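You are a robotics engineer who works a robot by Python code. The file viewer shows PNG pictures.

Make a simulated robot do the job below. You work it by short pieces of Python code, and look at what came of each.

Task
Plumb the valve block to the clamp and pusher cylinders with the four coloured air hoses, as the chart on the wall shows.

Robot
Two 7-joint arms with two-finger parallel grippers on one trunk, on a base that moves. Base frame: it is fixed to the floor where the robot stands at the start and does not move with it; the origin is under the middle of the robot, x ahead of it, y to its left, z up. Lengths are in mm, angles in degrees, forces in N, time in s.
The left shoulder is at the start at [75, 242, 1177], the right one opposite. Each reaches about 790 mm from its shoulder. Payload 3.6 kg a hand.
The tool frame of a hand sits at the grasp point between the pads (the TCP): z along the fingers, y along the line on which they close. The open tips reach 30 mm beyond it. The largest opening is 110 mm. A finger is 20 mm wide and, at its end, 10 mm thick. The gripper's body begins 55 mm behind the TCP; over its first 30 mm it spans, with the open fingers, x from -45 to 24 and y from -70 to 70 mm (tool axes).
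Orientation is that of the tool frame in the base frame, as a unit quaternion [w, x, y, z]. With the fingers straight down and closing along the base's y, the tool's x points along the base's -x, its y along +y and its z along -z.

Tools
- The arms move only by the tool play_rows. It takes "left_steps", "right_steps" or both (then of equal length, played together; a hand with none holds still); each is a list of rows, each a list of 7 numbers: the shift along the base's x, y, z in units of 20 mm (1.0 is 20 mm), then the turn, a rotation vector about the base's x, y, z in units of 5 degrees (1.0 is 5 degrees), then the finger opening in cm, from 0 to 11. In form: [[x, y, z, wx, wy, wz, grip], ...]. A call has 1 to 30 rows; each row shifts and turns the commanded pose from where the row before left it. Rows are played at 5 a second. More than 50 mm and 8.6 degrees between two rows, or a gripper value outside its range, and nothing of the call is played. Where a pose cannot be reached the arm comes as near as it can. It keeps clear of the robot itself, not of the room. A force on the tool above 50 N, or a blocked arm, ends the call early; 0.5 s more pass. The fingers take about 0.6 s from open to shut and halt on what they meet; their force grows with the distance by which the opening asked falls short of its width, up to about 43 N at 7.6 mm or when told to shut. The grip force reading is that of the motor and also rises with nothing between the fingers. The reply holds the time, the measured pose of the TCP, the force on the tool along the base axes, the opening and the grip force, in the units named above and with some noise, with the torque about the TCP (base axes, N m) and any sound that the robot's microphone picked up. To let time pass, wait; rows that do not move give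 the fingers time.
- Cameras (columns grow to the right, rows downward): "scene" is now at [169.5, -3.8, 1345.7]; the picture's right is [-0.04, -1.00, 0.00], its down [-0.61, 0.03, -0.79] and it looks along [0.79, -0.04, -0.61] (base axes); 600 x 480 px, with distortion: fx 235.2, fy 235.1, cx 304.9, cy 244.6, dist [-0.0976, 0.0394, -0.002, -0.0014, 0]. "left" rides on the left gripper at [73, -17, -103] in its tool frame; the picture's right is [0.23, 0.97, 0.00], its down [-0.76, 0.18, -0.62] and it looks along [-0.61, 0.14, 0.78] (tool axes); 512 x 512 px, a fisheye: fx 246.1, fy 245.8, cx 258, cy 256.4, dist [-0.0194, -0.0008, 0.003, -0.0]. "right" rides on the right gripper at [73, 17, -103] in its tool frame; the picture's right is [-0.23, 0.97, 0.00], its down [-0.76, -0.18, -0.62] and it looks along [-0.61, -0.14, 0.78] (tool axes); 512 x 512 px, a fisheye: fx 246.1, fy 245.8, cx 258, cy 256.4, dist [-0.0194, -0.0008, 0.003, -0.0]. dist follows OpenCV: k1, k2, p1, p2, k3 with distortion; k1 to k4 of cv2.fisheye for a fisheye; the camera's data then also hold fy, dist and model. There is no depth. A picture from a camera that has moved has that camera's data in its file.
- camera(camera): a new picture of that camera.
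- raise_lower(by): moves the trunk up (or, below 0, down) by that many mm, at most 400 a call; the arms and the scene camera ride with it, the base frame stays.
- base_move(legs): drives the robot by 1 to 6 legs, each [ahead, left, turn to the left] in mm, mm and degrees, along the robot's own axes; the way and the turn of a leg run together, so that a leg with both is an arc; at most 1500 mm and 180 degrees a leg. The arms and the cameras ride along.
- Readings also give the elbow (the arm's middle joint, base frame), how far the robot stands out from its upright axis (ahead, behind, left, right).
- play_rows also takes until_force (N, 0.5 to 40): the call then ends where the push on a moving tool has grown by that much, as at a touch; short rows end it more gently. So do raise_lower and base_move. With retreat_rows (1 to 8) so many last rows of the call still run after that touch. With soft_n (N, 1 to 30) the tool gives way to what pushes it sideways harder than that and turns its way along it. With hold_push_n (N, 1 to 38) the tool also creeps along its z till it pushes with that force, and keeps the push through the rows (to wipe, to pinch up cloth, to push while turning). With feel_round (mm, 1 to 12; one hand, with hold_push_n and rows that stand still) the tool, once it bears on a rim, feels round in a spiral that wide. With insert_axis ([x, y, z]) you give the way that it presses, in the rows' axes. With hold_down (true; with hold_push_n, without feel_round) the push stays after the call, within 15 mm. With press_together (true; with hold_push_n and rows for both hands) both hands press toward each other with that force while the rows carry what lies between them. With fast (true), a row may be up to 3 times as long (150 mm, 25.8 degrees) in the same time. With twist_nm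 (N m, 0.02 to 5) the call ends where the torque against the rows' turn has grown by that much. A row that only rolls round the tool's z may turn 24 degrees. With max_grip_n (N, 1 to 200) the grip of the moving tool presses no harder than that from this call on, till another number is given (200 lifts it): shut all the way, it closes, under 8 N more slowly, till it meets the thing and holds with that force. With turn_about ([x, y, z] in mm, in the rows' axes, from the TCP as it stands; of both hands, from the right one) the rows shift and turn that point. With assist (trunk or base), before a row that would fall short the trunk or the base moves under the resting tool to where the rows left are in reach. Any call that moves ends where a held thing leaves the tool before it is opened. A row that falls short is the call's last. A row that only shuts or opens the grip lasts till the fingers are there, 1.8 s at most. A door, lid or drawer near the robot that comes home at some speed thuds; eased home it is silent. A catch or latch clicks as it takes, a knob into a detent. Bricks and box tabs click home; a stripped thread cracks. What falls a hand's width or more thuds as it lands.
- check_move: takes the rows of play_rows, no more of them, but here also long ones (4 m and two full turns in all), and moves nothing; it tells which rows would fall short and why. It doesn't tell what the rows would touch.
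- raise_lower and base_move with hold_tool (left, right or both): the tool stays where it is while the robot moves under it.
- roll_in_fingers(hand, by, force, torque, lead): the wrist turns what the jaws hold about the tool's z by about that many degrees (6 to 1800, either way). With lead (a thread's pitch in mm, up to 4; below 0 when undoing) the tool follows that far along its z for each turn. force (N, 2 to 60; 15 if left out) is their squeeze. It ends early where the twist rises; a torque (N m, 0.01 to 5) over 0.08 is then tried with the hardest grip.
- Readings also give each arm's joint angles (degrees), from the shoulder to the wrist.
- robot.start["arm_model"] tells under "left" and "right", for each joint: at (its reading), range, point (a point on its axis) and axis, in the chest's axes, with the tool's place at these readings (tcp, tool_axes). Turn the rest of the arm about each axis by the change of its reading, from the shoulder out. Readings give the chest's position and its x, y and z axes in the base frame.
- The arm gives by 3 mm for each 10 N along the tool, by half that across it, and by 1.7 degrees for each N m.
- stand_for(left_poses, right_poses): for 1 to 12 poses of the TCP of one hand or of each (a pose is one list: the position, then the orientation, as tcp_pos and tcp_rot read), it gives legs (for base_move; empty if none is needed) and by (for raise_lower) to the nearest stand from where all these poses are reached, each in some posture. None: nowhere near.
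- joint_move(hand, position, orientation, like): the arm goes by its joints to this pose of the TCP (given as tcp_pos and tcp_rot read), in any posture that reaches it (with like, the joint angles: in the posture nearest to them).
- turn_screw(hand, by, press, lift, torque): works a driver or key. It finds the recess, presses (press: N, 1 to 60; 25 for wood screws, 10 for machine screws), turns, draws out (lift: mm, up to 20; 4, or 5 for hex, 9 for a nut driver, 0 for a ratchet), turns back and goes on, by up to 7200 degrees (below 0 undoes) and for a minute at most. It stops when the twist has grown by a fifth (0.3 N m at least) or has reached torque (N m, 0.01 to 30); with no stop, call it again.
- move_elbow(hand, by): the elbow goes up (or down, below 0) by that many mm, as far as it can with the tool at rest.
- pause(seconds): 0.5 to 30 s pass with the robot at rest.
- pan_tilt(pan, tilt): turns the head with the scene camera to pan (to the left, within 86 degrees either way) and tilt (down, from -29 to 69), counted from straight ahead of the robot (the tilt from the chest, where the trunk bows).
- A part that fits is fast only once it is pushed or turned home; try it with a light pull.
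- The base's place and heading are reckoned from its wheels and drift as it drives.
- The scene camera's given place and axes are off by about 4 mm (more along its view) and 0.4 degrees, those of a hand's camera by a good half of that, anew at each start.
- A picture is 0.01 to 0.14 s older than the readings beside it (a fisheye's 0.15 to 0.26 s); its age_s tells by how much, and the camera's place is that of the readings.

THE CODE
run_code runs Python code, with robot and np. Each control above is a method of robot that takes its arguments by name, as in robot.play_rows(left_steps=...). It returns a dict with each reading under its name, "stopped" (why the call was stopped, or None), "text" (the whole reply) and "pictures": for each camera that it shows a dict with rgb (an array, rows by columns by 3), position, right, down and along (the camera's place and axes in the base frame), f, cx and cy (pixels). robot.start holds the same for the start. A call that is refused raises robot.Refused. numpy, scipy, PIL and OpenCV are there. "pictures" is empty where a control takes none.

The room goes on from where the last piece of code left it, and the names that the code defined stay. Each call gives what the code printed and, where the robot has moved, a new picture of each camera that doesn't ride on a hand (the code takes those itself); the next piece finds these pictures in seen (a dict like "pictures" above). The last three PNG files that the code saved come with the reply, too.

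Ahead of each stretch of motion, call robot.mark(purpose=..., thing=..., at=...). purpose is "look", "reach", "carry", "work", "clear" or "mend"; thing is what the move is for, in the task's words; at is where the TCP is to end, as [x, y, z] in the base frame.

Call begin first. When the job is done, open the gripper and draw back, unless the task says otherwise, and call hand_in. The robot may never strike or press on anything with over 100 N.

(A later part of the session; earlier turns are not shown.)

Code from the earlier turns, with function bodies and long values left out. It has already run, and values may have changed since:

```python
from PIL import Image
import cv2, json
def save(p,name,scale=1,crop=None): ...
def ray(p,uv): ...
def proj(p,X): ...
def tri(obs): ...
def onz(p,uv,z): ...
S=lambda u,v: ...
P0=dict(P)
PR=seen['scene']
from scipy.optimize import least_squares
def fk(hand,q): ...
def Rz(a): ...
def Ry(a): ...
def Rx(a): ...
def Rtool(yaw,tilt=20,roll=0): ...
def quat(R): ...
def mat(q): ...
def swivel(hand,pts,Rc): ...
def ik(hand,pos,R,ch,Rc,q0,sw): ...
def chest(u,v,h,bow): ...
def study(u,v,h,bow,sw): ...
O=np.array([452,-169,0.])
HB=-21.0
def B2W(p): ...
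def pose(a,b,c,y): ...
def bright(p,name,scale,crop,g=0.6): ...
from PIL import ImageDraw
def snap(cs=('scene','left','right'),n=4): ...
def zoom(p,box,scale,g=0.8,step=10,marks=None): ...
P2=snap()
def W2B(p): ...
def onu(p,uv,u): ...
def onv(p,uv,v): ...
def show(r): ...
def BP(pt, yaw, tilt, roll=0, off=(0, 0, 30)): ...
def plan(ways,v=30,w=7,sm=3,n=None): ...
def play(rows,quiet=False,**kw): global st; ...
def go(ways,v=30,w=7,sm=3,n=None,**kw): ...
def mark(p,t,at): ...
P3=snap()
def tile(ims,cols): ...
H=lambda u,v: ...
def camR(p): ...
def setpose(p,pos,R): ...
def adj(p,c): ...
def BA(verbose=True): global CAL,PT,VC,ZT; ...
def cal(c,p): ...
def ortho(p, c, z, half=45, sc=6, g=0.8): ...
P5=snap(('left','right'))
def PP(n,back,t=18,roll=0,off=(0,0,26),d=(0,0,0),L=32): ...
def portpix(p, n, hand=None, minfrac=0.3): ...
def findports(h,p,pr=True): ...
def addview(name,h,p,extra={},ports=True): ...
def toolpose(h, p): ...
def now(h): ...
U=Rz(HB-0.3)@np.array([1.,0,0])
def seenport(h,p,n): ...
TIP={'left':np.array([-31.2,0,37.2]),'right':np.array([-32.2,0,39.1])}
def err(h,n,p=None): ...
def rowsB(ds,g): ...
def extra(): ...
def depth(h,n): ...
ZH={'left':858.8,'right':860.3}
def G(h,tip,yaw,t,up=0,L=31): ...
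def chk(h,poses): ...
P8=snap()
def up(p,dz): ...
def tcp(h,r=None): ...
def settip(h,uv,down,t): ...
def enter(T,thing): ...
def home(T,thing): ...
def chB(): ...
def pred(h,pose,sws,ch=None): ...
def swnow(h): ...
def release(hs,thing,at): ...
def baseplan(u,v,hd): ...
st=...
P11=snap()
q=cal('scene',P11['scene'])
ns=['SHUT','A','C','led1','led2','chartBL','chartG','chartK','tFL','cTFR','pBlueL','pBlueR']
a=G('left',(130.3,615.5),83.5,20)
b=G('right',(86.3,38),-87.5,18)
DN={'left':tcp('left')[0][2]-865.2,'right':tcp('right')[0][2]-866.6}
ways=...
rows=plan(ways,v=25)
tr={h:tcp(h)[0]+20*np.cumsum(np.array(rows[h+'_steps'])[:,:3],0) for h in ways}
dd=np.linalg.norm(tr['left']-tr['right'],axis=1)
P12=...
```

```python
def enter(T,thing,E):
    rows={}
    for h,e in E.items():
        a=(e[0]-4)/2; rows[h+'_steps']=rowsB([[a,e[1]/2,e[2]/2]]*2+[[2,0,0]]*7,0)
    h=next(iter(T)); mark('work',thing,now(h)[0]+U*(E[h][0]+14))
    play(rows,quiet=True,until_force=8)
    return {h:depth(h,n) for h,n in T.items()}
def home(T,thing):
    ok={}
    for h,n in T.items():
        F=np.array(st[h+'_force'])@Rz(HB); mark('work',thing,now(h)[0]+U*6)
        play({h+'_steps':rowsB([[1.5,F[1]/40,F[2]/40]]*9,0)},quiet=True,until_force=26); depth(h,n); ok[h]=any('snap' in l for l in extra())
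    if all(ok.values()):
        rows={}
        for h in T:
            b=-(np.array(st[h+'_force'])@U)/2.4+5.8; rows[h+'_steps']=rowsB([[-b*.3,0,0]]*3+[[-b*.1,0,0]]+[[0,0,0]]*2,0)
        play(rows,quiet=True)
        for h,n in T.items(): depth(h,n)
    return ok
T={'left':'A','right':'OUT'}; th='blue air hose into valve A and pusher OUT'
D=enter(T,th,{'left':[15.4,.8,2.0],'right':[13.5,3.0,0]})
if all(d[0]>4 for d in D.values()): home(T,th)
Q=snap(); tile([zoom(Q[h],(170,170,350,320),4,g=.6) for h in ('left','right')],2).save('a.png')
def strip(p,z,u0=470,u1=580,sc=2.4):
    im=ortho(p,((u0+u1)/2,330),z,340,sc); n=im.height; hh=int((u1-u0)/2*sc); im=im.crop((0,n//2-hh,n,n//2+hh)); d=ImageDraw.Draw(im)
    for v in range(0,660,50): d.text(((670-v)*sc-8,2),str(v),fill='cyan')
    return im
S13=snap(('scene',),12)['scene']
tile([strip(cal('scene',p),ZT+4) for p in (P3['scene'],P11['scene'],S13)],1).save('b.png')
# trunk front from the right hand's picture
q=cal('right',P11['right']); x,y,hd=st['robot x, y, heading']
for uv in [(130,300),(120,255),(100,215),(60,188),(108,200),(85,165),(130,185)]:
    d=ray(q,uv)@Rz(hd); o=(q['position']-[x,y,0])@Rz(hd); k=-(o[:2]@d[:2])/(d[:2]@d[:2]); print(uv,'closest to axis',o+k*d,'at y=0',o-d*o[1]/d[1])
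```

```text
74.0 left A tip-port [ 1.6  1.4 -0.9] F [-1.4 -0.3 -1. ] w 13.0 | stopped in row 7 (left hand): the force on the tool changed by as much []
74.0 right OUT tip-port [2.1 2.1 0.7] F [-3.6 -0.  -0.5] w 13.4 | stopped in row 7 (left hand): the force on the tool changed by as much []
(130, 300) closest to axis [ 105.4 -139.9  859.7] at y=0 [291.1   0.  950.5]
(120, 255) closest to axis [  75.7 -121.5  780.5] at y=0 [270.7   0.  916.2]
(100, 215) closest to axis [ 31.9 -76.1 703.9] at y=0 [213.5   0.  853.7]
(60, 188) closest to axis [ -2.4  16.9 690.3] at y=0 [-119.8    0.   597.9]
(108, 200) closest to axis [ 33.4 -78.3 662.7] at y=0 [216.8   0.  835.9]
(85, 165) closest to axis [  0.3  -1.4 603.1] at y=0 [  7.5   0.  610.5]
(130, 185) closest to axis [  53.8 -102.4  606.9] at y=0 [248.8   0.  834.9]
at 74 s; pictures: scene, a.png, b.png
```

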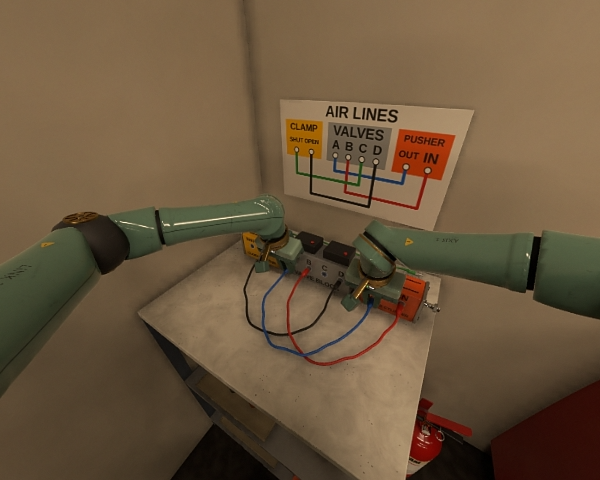

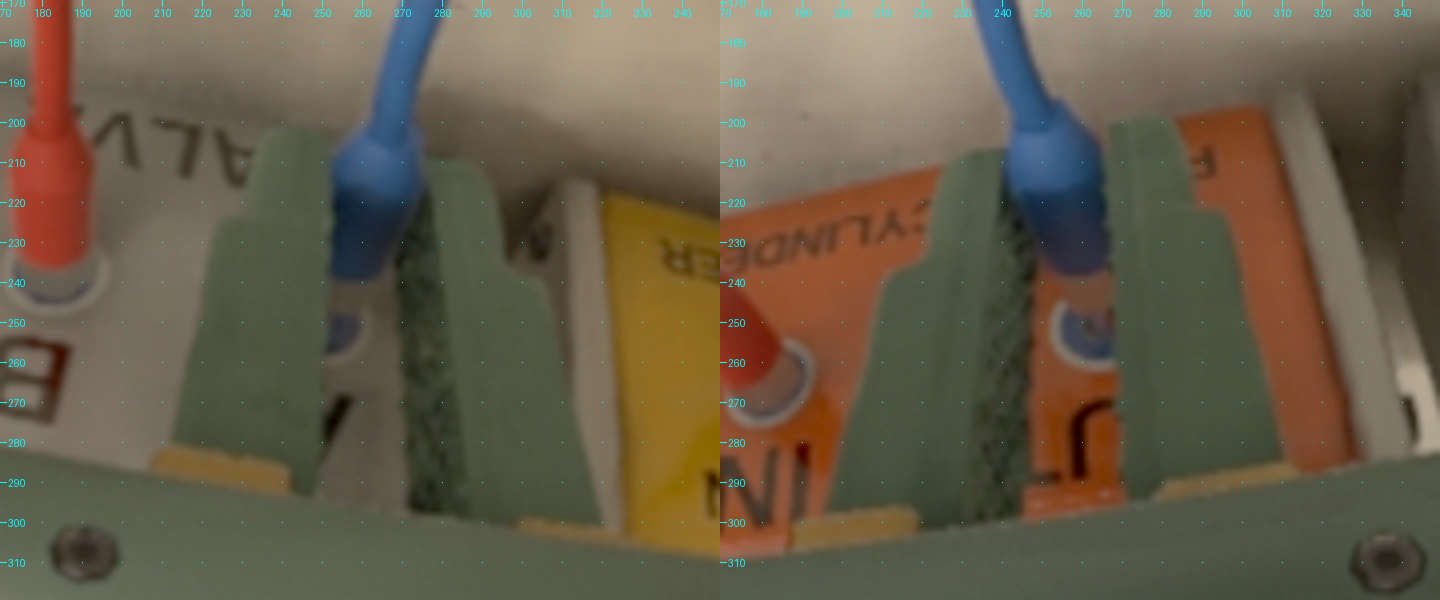

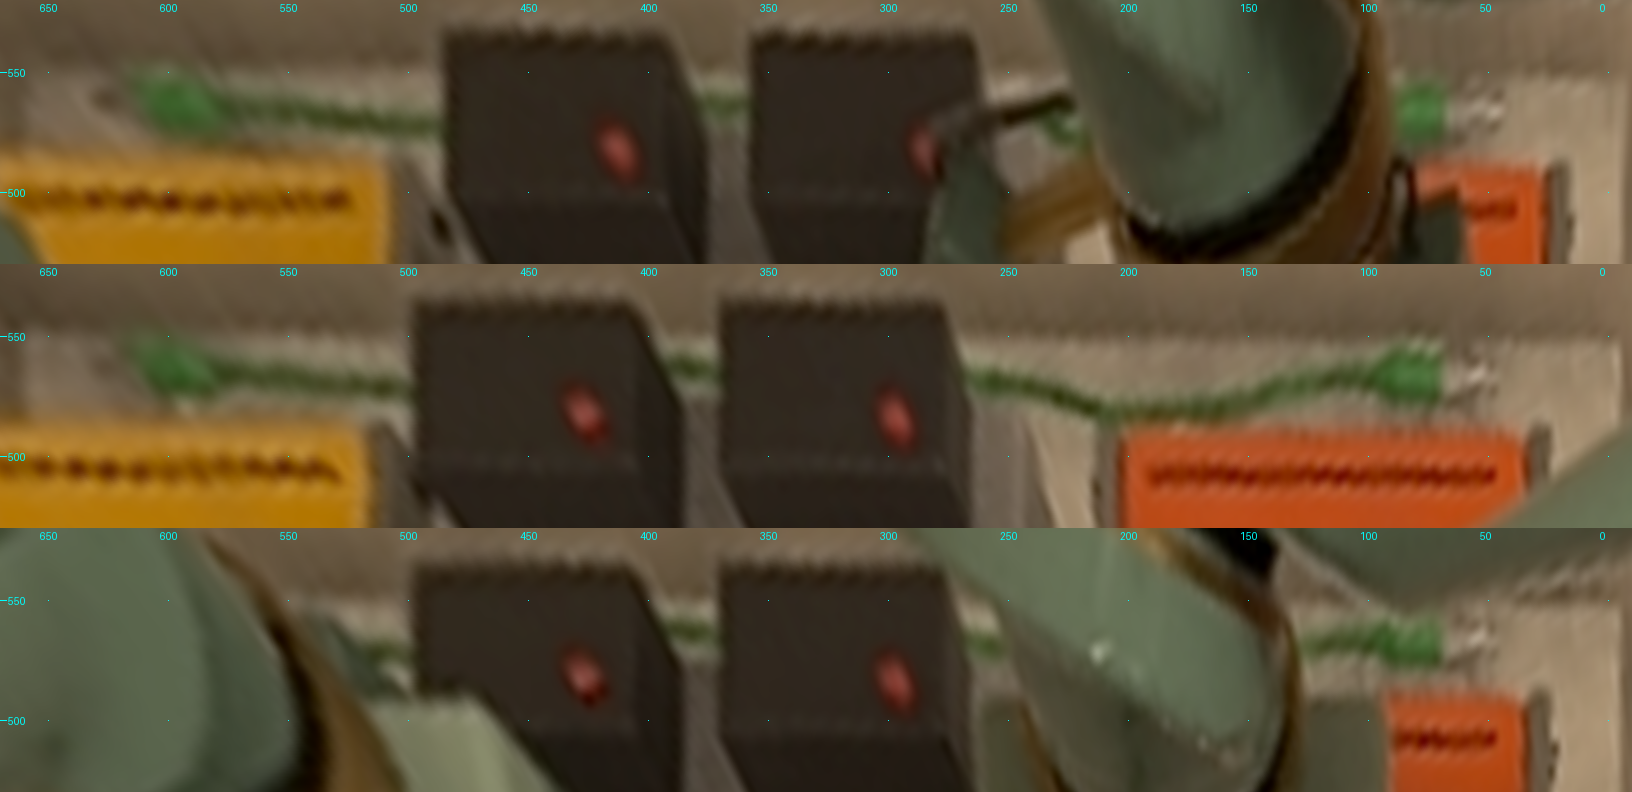

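```python
def front(h,p,n,half=16,sc=14,dv=0):
    q=cal(h,p); N=2*half*sc; a=(np.arange(N)+.5)/sc-half; c=PT[n]
    X=np.stack([c[0]+0*a[:,None]*a,c[1]-a[None]+0*a[:,None],c[2]-a[:,None]+0*a],-1).reshape(-1,3)@Rz(HB).T+O
    uv=proj(q,X).reshape(N,N,2).astype(np.float32)
    im=Image.fromarray(cv2.remap((255*(p['rgb']/255.)**.55).astype(np.uint8),uv[...,0],uv[...,1],cv2.INTER_CUBIC)); d=ImageDraw.Draw(im)
    t,R=toolpose(h,p); e=W2B(t+R@TIP[h])-PT[T[h]]; x=(half-e[1])*sc; y=(half-e[2])*sc
    for r in (7.4,9.3): d.ellipse([x-r*sc,y-r*sc,x+r*sc,y+r*sc],outline='lime')
    d.text((4,4),h+' '+n,fill='cyan'); return im
tile([front('left',Q['left'],n) for n in ('A','B','C')]+[front('right',Q['right'],n) for n in ('D','OUT','IN')],3).save('a.png')
print(st['left_ft_torque'],st['right_ft_torque'])
```

```text
[-0.01, 0.08, 0.0] [0.04, 0.05, 0.02]
at 74 s; pictures: a.png
```

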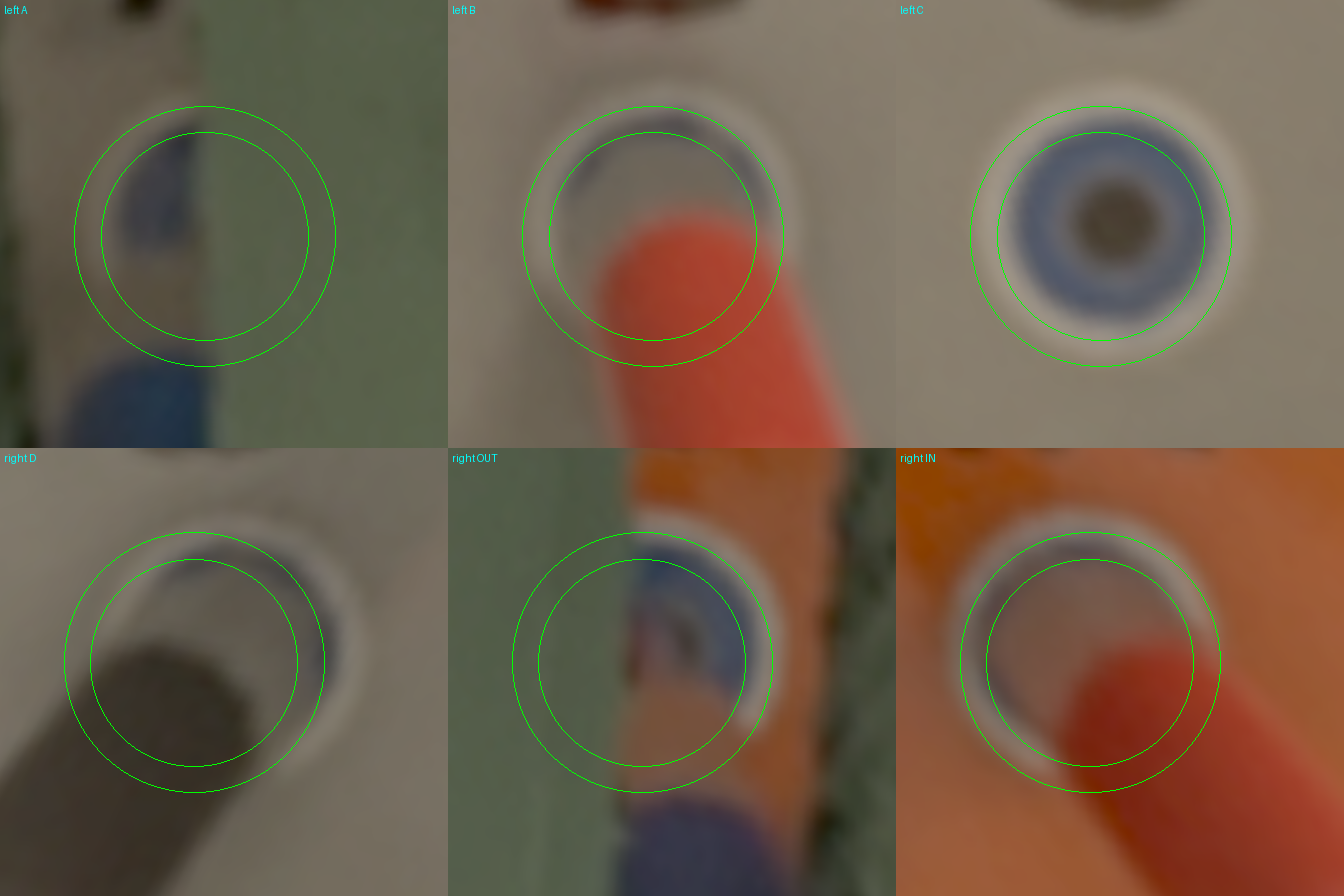

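```python
mark('work',th,now('left')[0]+U*13)
play({'left_steps':rowsB([[-1,-.8,.1],[0,-.7,.1],[1,0,0]]+[[2,0,0]]*4,0),'right_steps':rowsB([[-1.8,-.5,.2],[0,-.4,.2],[1,0,0]]+[[2,0,0]]*4,0)},quiet=True,until_force=7)
D={h:depth(h,n) for h,n in T.items()}
if all(d[0]>5 for d in D.values()): home(T,th)
Q=snap(); tile([zoom(Q[h],(170,170,350,320),4,g=.6) for h in ('left','right')],2).save('a.png')
tile([front('left',Q['left'],n) for n in ('A','B','C')]+[front('right',Q['right'],n) for n in ('D','OUT','IN')],3).save('b.png')
```

```text
75.9 left A tip-port [ 7.6  1.2 -1.8] F [-6.2  1.7 -4.6] w 13.0 |  []
75.9 right OUT tip-port [6.  1.5 0.3] F [-3.3 -0.5 -3.2] w 13.4 |  []
77.8 left A tip-port [13.9  1.6 -2.1] F [-25.9  -1.7  -2.3] w 13.0 |  ['heard: snap']
79.9 right OUT tip-port [13.4  0.8  0.8] F [-13.4  -3.3  -1.5] w 13.2 |  ['heard: snap']
81.2 left A tip-port [13.   1.9 -0.6] F [10.3 -0.1 -4.8] w 13.0 |  []
81.2 right OUT tip-port [14.4  1.9  1.1] F [ 1.  -1.2  3.3] w 13.2 |  []
at 81 s; pictures: scene, a.png, b.png
```

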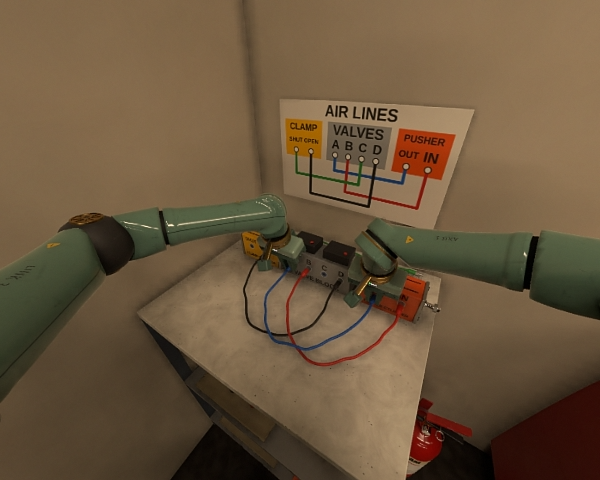

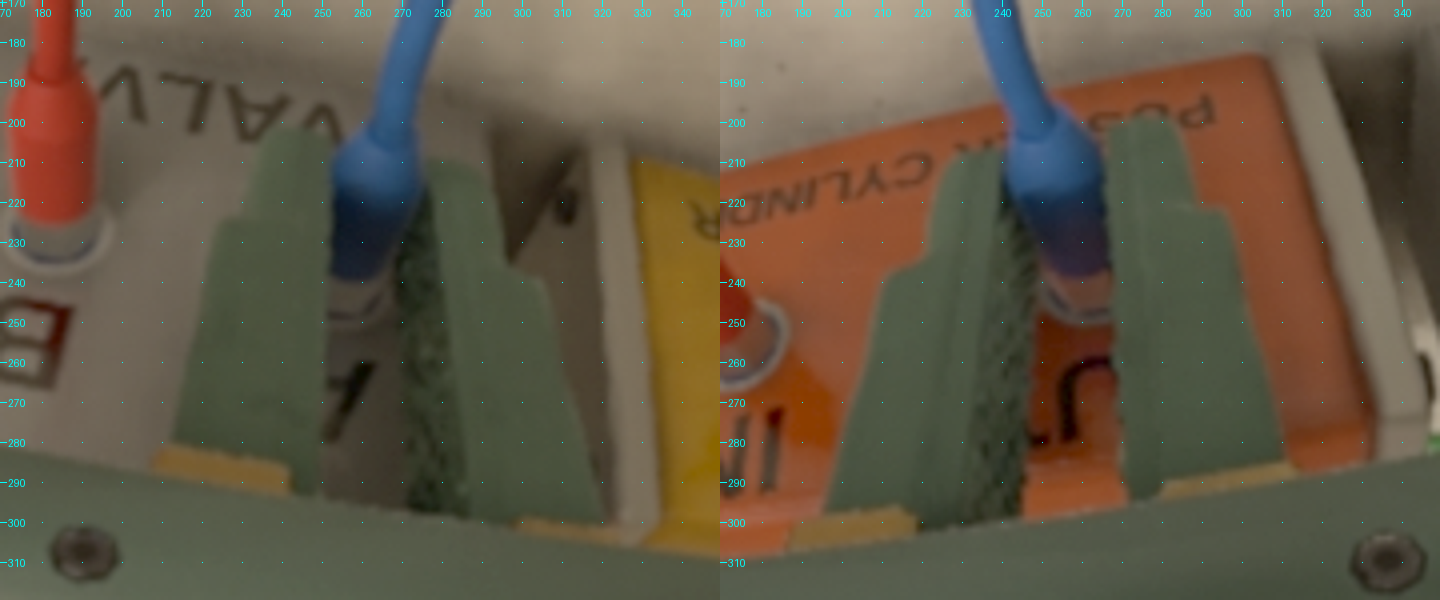

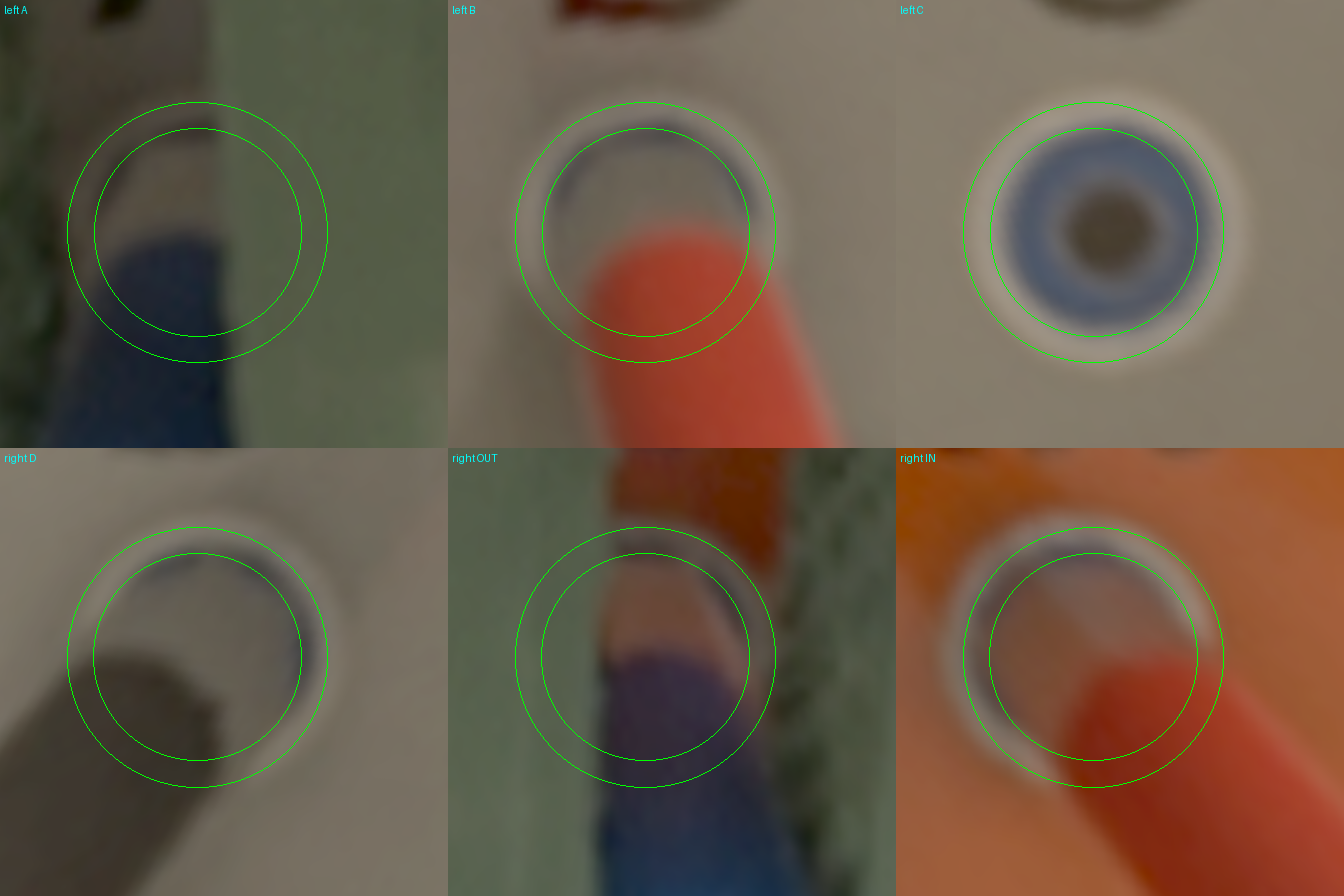

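```python
play({'right_steps':rowsB([[-1.7,0,0]]*2+[[0,0,0]]*2,0),'left_steps':rowsB([[1,0,-.5]]*2+[[0,0,0]]*2,0)},quiet=True)
depth('left','A');depth('right','OUT')
tile([zoom(p,(0,150,110,440),4,g=.6,step=20) for p in (P3['right'],P5['right'],P8['right'])]+[zoom(P11['right'],(40,150,150,440),4,g=.6,step=20)],4).save('a.png')
print(st['stands out'],st['chest position'],st['trunk travel left (down, up)'])
print(robot.stand_for(left_poses=[list(p[0])+quat(p[1]) for p in (BP([538,500,863],0,20),BP([480,595,863],90,15),BP([480,595,1000],90,15))],right_poses=[list(p[0])+quat(p[1]) for p in (BP([535,170,863],0,20),BP([480,80,863],-90,15))])['text'])
print(chk('left',[BP([538,500,863],0,20)])); print(chk('right',[BP([535,170,863],0,20)])); print(chk('right',[BP([480,80,863],-90,15)]))
```

```text
82.1 left A tip-port [11.1  1.2 -1.9] F [ 2.5  0.1 -1.2] w 13.0 |  []
82.1 right OUT tip-port [15.   2.3  1.3] F [10.7 -0.1  1.4] w 13.2 |  []
[660.0, 308.0, 486.0, 305.0] [270.4, -51.8, 1178.9] [-292.0, 471.0]
legs: None
by: None
left hand would fall short: row 1 (row 1: the arm is stretched; short by 141.0 mm and 0.0 degrees; no clear posture reaches the last pose from here; it does with the base 200.0 mm ahead and 0.0 to the left; with assist the robot looks for a place from which the rows are in reach)
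right hand would fall short: row 1 (row 1: the arm is stretched; short by 123.0 mm and 0.0 degrees; no clear posture reaches the last pose from here; it does with the base 100.0 mm ahead and 0.0 to the left and the trunk moved by -150.0; with assist the robot looks for a place from which the rows are in reach)
right hand would fall short: row 1 (row 1: the arm is stretched; short by 99.0 mm and 49.0 degrees; no clear posture reaches the last pose from here; it does with the base 100.0 mm ahead and 0.0 to the left and the trunk moved by -150.0; with assist the robot looks for a place from which the rows are in reach)
at 82 s; pictures: scene, a.png
```

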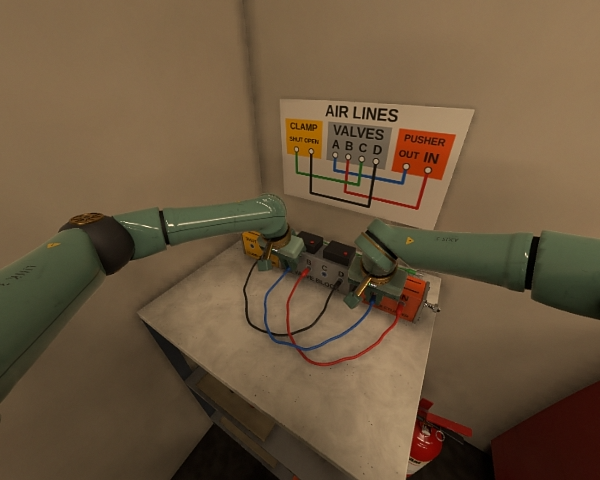

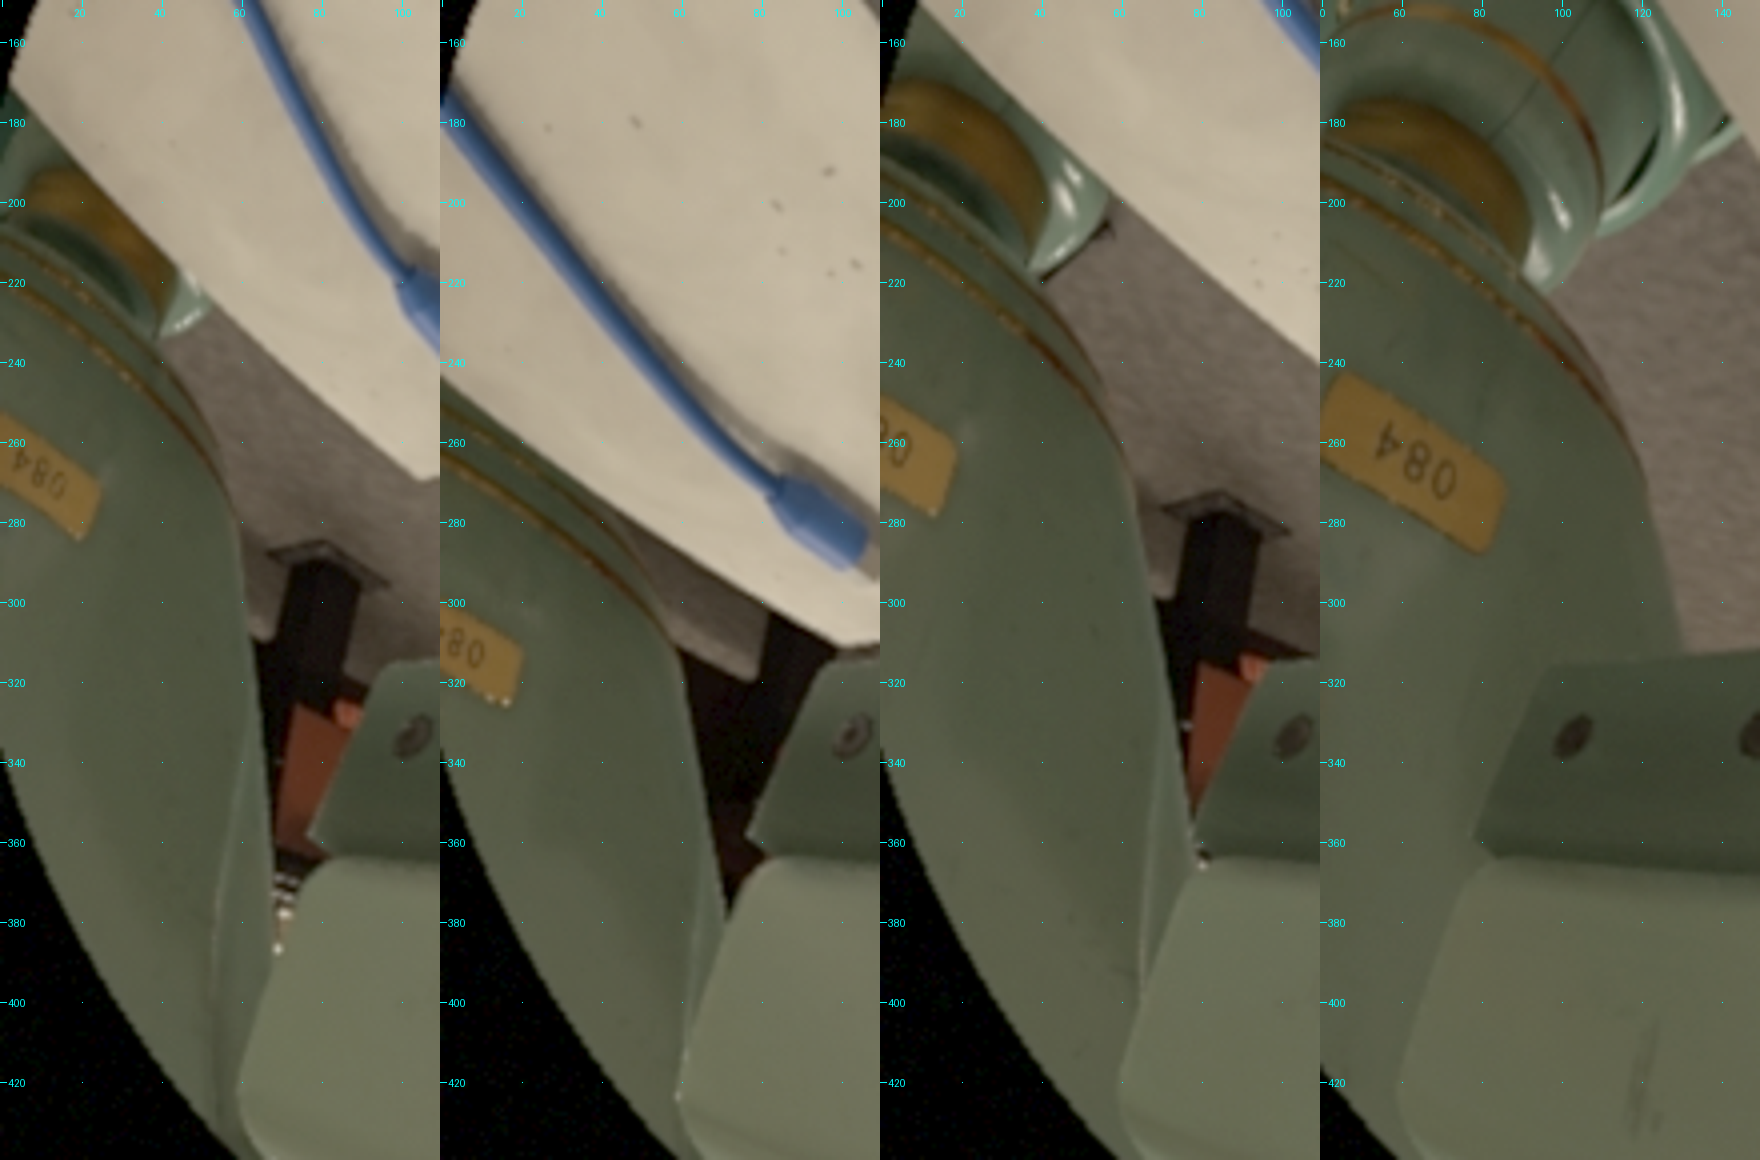

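```python
Q2=snap(('left','right'))
tile([zoom(q[h],(170,190,310,290),5,g=.6) for q in (Q,Q2) for h in ('left','right')],2).save('a.png')
for n,o in dict(low=[(338,428),H(355,205),H(501,232)],mid=[(346,399),H(290,221),H(491,254)],top=[(371,336),H(137,269),H(461,316)]).items():
    X,e=tri([(cal(c,P0[c]),uv) for c,uv in zip(('scene','left','right'),o)]); print(n,W2B(X),e)
X,e=tri([(cal('scene',PR),(319,258)),(cal('right',P0['right']),H(30,444))]); print('chest top near corner',W2B(X),e)
for hd,u in ((-40,-295),(-50,-300)):
    c=chest(u,30,hd,8.9); print(hd)
    for p in (BP([380,180,1023],0,20),BP([535,170,863],0,20),BP([495,85,863],0,8),BP([480,80,863],-90,15),BP([430,220,1520],0,90),BP([280,200,1530],0,90)): pred('left',p,[0],c)
c=chest(-268,70,18,8.9)
for p in (BP([280,200,1530],0,90),PP('SHUT',14),PP('SHUT',-20)): pred('left',p,[0],c)
for p in (BP([280,200,1000],-90,-72),BP([280,200,1000],-90,-50),PP('C',-20)): pred('right',p,[0,25],c)
```

```text
low [ 8.7  4.3 60.3] [array([-1.4, -0.3]), array([-0.2, -0. ]), array([-1.1, -0.1])]
mid [ 10.2   5.7 438.3] [array([ 0.5, -0.8]), array([ 0.5, -0.3]), array([ 0.1, -0.3])]
top [  7.3   0.5 853.6] [array([-0.5,  0. ]), array([-0.1, -0.3]), array([-0.4,  0.5])]
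chest top near corner [ 103.1 -447.5  960.2] [array([0.1, 1.1]), array([-0.8,  1.3])]
-40
left sw 0 [  52.   97.  -37.  110.  111. -100.   88.] err 0 elbow [ 122.  403. 1205.] wrist [ 305.  180. 1230.] d 391
left sw 0 [ 73.  67. -72.  58.  94. -75.  55.] err 0 elbow [ 201.  289. 1120.] wrist [ 460.  170. 1070.] d 552
left sw 0 [ 83.  57. -81.  54. 107. -89.  64.] err 0 elbow [ 220.  233. 1126.] wrist [ 464.   85. 1081.] d 561
left sw 0 [ 81.  59. -78.  48. 125. -88. -39.] err 0 elbow [ 216.  246. 1123.] wrist [ 480.  137. 1075.] d 572
left sw 0 [ 213.   54. -170.   93.   82.  -66.   71.] err 0 elbow [  39.  390. 1360.] wrist [ 210.  220. 1520.] d 455
left sw 0 [ 231.   42. -171.  112.  100.  -80.   82.] err 0 elbow [ -57.  411. 1370.] wrist [  60.  200. 1530.] d 383
-50
left sw 0 [ 86. 112. -72. 113. 111. -98.  83.] err 0 elbow [ 105.  388. 1205.] wrist [ 305.  180. 1230.] d 379
left sw 0 [ 31.  79. -29.  64.  94. -75.  54.] err 0 elbow [ 199.  285. 1120.] wrist [ 460.  170. 1070.] d 539
left sw 0 [ 66.  74. -64.  63. 106. -90.  66.] err 0 elbow [ 223.  238. 1126.] wrist [ 464.   85. 1081.] d 541
left sw 0 [ 60.  75. -56.  57. 124. -88. -38.] err 0 elbow [ 217.  249. 1123.] wrist [ 480.  137. 1075.] d 556
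left sw 0 [ 51. 137. -13.  94.  86. -59.  66.] err 0 elbow [  18.  367. 1360.] wrist [ 210.  220. 1520.] d 451
left sw 0 [ 422.  158. -372.  112.  105.  -63.   71.] err 0 elbow [-112.  369. 1370.] wrist [  60.  200. 1530.] d 383
left sw 0 [133.   8. -64.  79.  70. -89.  82.] err 0 elbow [ -38.  415. 1363.] wrist [  60.  200. 1530.] d 500
left sw 0 [ 92.  34. -89.  58. 107. -79.  29.] err 0 elbow [ -58.  551. 1143.] wrist [ 229.  548. 1114.] d 553
left sw 0 [ 93.  24. -89.  40. 111. -78.  20.] err 0 elbow [ -22.  510. 1143.] wrist [ 263.  548. 1114.] d 584
right sw 0 [ 84.  47. -90.  99. -45.  25. -73.] err 0 elbow [ 157. -267. 1118.] wrist [ 280.   -9. 1068.] d 435
right sw 25 [ 109.   42. -124.   99.   26.   23. -131.] err 0 elbow [ 172. -241. 1203.] wrist [ 280.   -9. 1068.] d 435
right sw 0 [ 95.  42. -90.  98. -87.  46. -37.] err 0 elbow [ 174. -237. 1157.] wrist [ 280.   31. 1141.] d 437
right sw 25 [ 117.   37. -122.   98.  -49.   27.  -51.] err 0 elbow [ 173. -217. 1245.] wrist [ 280.   31. 1141.] d 437
right sw 0 [  93.   -9.  -93.   44. -138.   94. -135.] err 0 elbow [ 141.   30. 1143.] wrist [ 262.  291. 1114.] d 578
right sw 25 [ 102.  -11. -115.   44. -111.   82. -128.] err 0 elbow [ 138.   38. 1179.] wrist [ 262.  291. 1114.] d 578
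at 82 s; pictures: a.png
```

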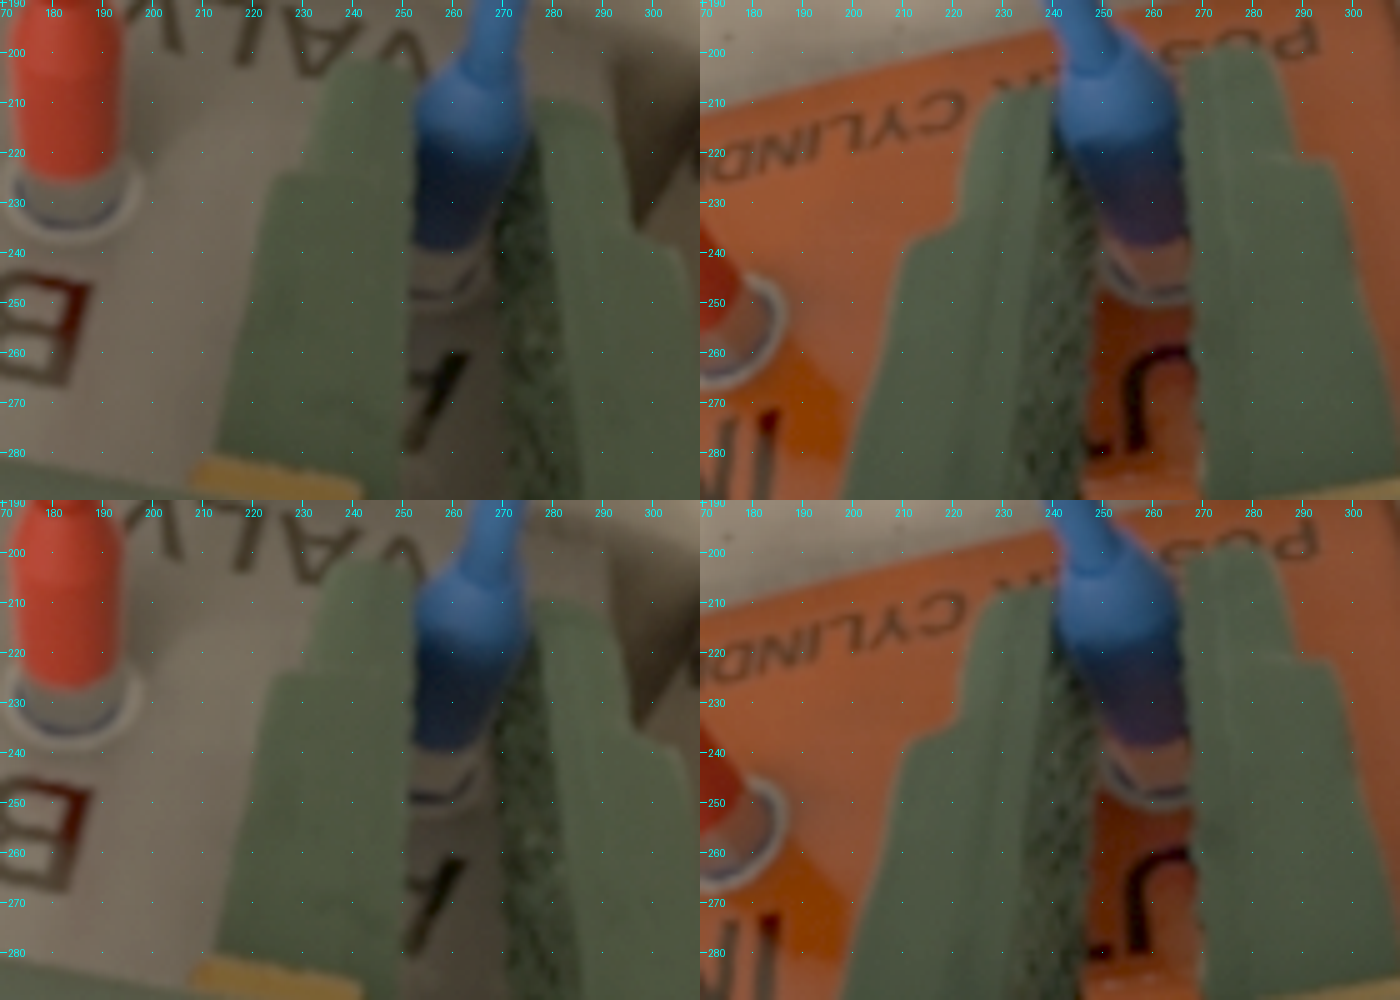

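```python
release(('left','right'),'blue air hose',PP('A',0,d=(0,0,36))[0])
a=BP([370,200,1023],0,20)
mark('reach','green air hose',a[0])
go({'left':[PP('A',-4,20,d=(0,0,45)),BP([315,340,1005],0,20),(*a,0.0)],'right':[PP('OUT',0,18,d=(0,0,45)),(*BP([200,-30,1075],0,18),3.2)]})
if not st['stopped']:
    legs,inv=baseplan(-293,25,-41); print(legs)
    st=robot.base_move(legs=legs,hold_tool='left'); show(st); print(st['robot x, y, heading'],chB()[0],st['stands out'])
    st=robot.pan_tilt(pan=52,tilt=32)
    P14=snap(); save(P14['left'],'l.png',2)
    q=cal('scene',P14['scene']); ns=['C','IN','OUT','led1','led2','chartBL','chartG','chartK','tFL','tFR','pushTBR','pl1','pl2']
    zoom(q,(160,140,400,320),6,marks=proj(q,[B2W(PT[n]) for n in ns])).save('b.png')
```

```text
t 85.8 stopped None
left tcpB [ 360.5  197.5 1051.9] tipB [ 370.7  197.7 1023.7] yaw,roll,tilt [ 0.   0.4 20. ] F [-0.6 -0.7  0.9] w 0.1 33.3 elb [  61.  370. 1215.] q [106.  11. -92.  63. 111. -94.  71.]
right tcpB [ 190.2  -30.4 1103.3] tipB [ 199.5  -30.4 1074.8] yaw,roll,tilt [-0.1  0.1 18. ] F [0.1 0.  1.2] w 31.4 0.1 elb [  93. -315. 1328.] q [ 136.   37. -110.  122. -109.   93. -117.]
>> left joints allow a turn about the tool's z of: [240.0, -120.0]
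>> right joints allow a turn about the tool's z of: [320.0, -50.0]
[[-20.292445217069183, -15.751382667884135, -51.3]]
t 93.5 stopped None
left tcpB [ 360.9  189.3 1051.7] tipB [ 371.2  189.1 1023.5] yaw,roll,tilt [-1.1 -0.1 20.1] F [-1.1  0.3  0.4] w 0.1 33.2 elb [ 115.  405. 1162.] q [ 114.  101.  -92.  114.  113. -111.   89.]
right tcpB [ -59.3 -377.6 1104.3] tipB [ -53.6 -384.9 1075.8] yaw,roll,tilt [-52.2   0.1  17.9] F [-0.1 -0.   0.5] w 31.4 0.1 elb [-345. -475. 1326.] q [ 137.   37. -110.  122. -109.   94. -117.]
[186.8, -42.6, -62.8] [-248.5  -13.6 1176.4] [467.0, 315.0, 614.0, 477.0]
at 95 s; pictures: scene, l.png, b.png
```

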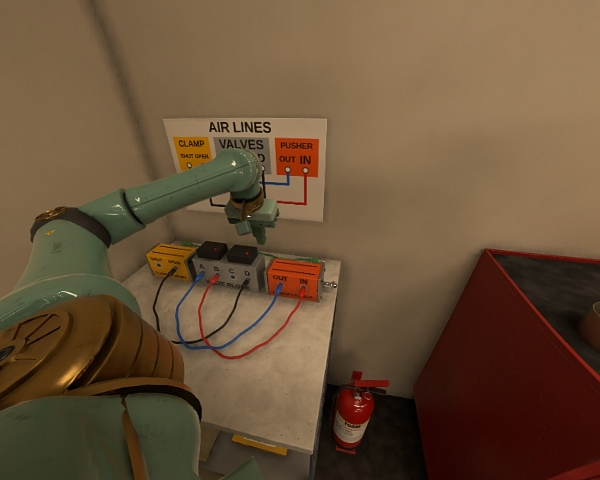

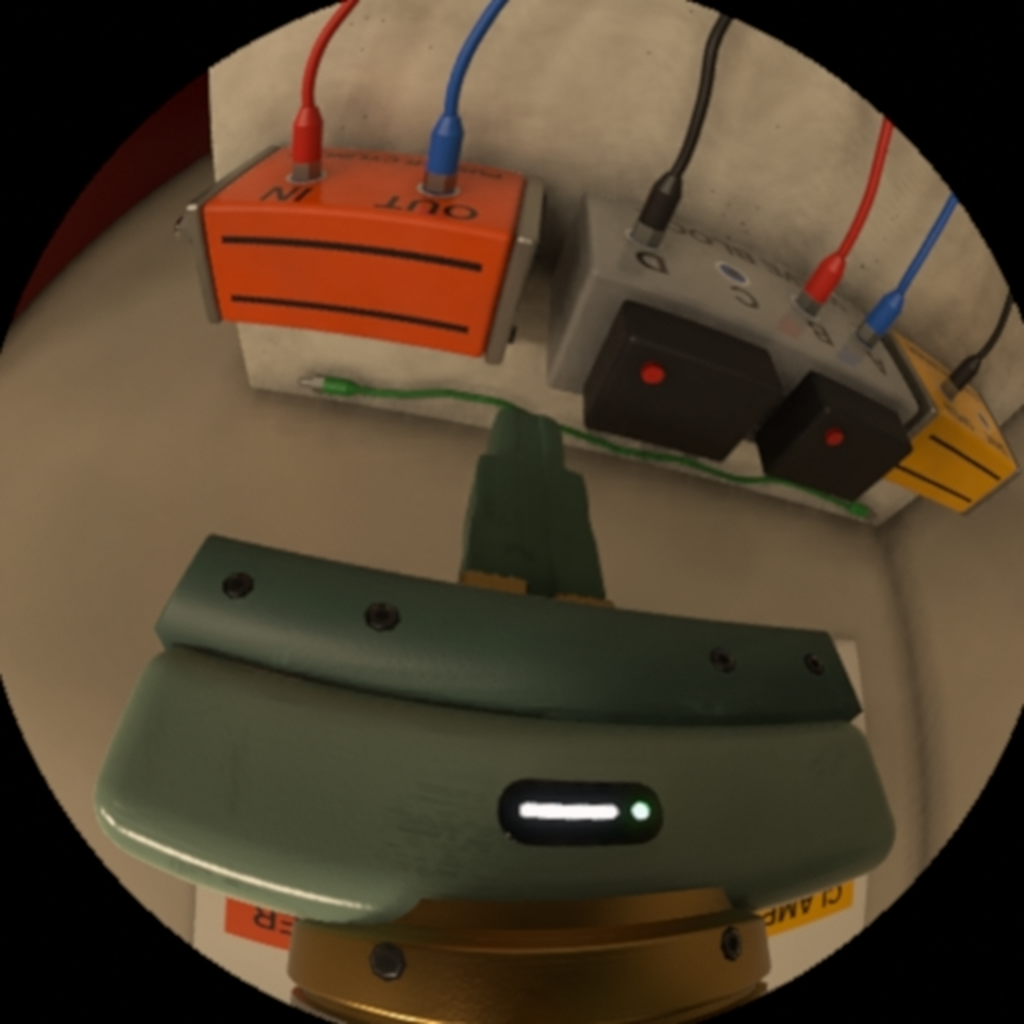

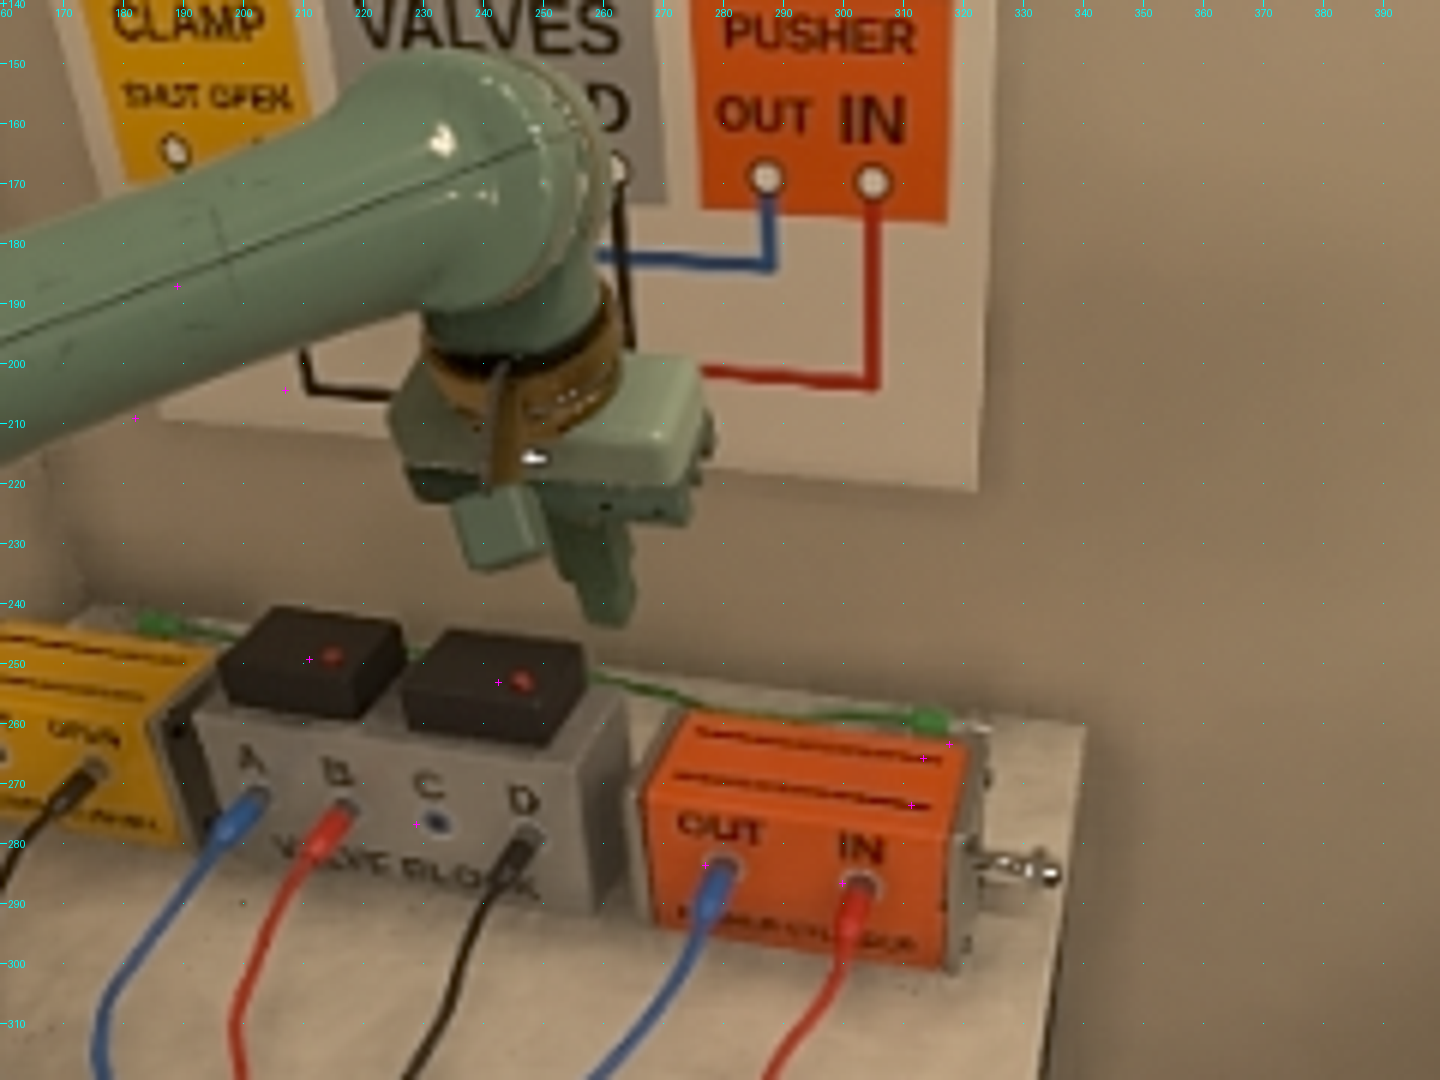

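```python
O_old,HB_old=O.copy(),HB
def register(obs):
    global O,HB,U
    def f(x): return np.concatenate([(proj(p,np.r_[x[:2],0]+Rz(x[2])@PT[n])-uv) for p,d in obs for n,uv in d.items()])
    s=least_squares(f,[O[0],O[1],HB],loss='soft_l1'); print(s.x,s.fun.round(1).tolist())
    O=np.r_[s.x[:2],0]; HB=s.x[2]; U=Rz(HB-0.3)@np.array([1.,0,0])
ql=cal('left',P14['left']); qs=cal('scene',P14['scene'])
register([(qs,dict(C=(232.2,276.4),led1=(214.9,248.8),led2=(246.4,252.7),chartK=(211.2,204.3),pl1=(314.5,273.8),pl2=(316.5,266))),(ql,dict(C=H(733,274),led1=H(835,437),led2=H(653,374),pl1=H(222,240),pl2=H(231,298)))])
show(st)
tile([ortho(ql,(490,110),ZT+5,75,5),ortho(ql,(490,240),ZT+5,75,5)],2).save('a.png')
strip(ql,ZT+4,400,600).save('b.png')
def oldview(p):
    R=Rz(HB-HB_old); return setpose(p,O+R@(p['position']-O_old),R@camR(p))
s2=oldview(cal('scene',P2['scene']))
X,e=tri([(s2,H(536,393)),(ql,H(856,641)),(qs,(186,209))]); print('chartBL',W2B(X),e)
X,e=tri([(s2,H(850,353)),(ql,H(227,897)),(qs,(317.3,176.5))]); print('chart orange BR',W2B(X),e)
print('back edge',W2B(onz(ql,[H(252,387),H(400,409),H(640,465),H(876,527)],ZT)))
print('floor/wall',W2B(onz(qs,[(330,384),(412,397)],0)))
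zoom(ql,(80,420,180,500),6).save('c.png')
```

```text
[ 448.9 -172.4  -22. ] [0.5, 0.3, 0.3, 0.1, 0.2, 0.4, 0.3, -0.2, 0.7, 0.5, 0.7, 0.5, 0.0, -0.1, 0.3, 1.1, 0.4, -0.4, -0.2, -0.1, 0.3, 0.7]
t 94.8 stopped None
left tcpB [ 359.3  199.6 1051.5] tipB [ 369.6  199.6 1023.3] yaw,roll,tilt [ 0.   0.  20.1] F [-1.2  0.5  0.2] w 0.1 33.0 elb [ 107.  411. 1165.] q [ 114.  101.  -92.  114.  113. -111.   89.]
right tcpB [ -50.8 -374.6 1104. ] tipB [ -45.  -381.7 1075.5] yaw,roll,tilt [-51.2   0.1  17.9] F [-0.5 -0.  -0.5] w 31.4 0.0 elb [-335. -476. 1326.] q [ 137.   37. -110.  122. -109.   94. -117.]
chartBL [ 552.5  564.  1005.6] [array([-0.4,  0.5]), array([-0.1,  1. ]), array([0.3, 0. ])]
chart orange BR [ 464.4   90.9 1182.7] [array([-0.3, -3.1]), array([-21.3, -22.4]), array([-7.3, -3.7])]
back edge [[552.9  -5.  857.7]
 [550.9 129.  857.7]
 [558.4 337.5 857.7]
 [556.7 660.  857.7]]
floor/wall [[ 551.8  -24.7    0. ]
 [ 560.4 -472.6    0. ]]
at 95 s; pictures: a.png, b.png, c.png
```

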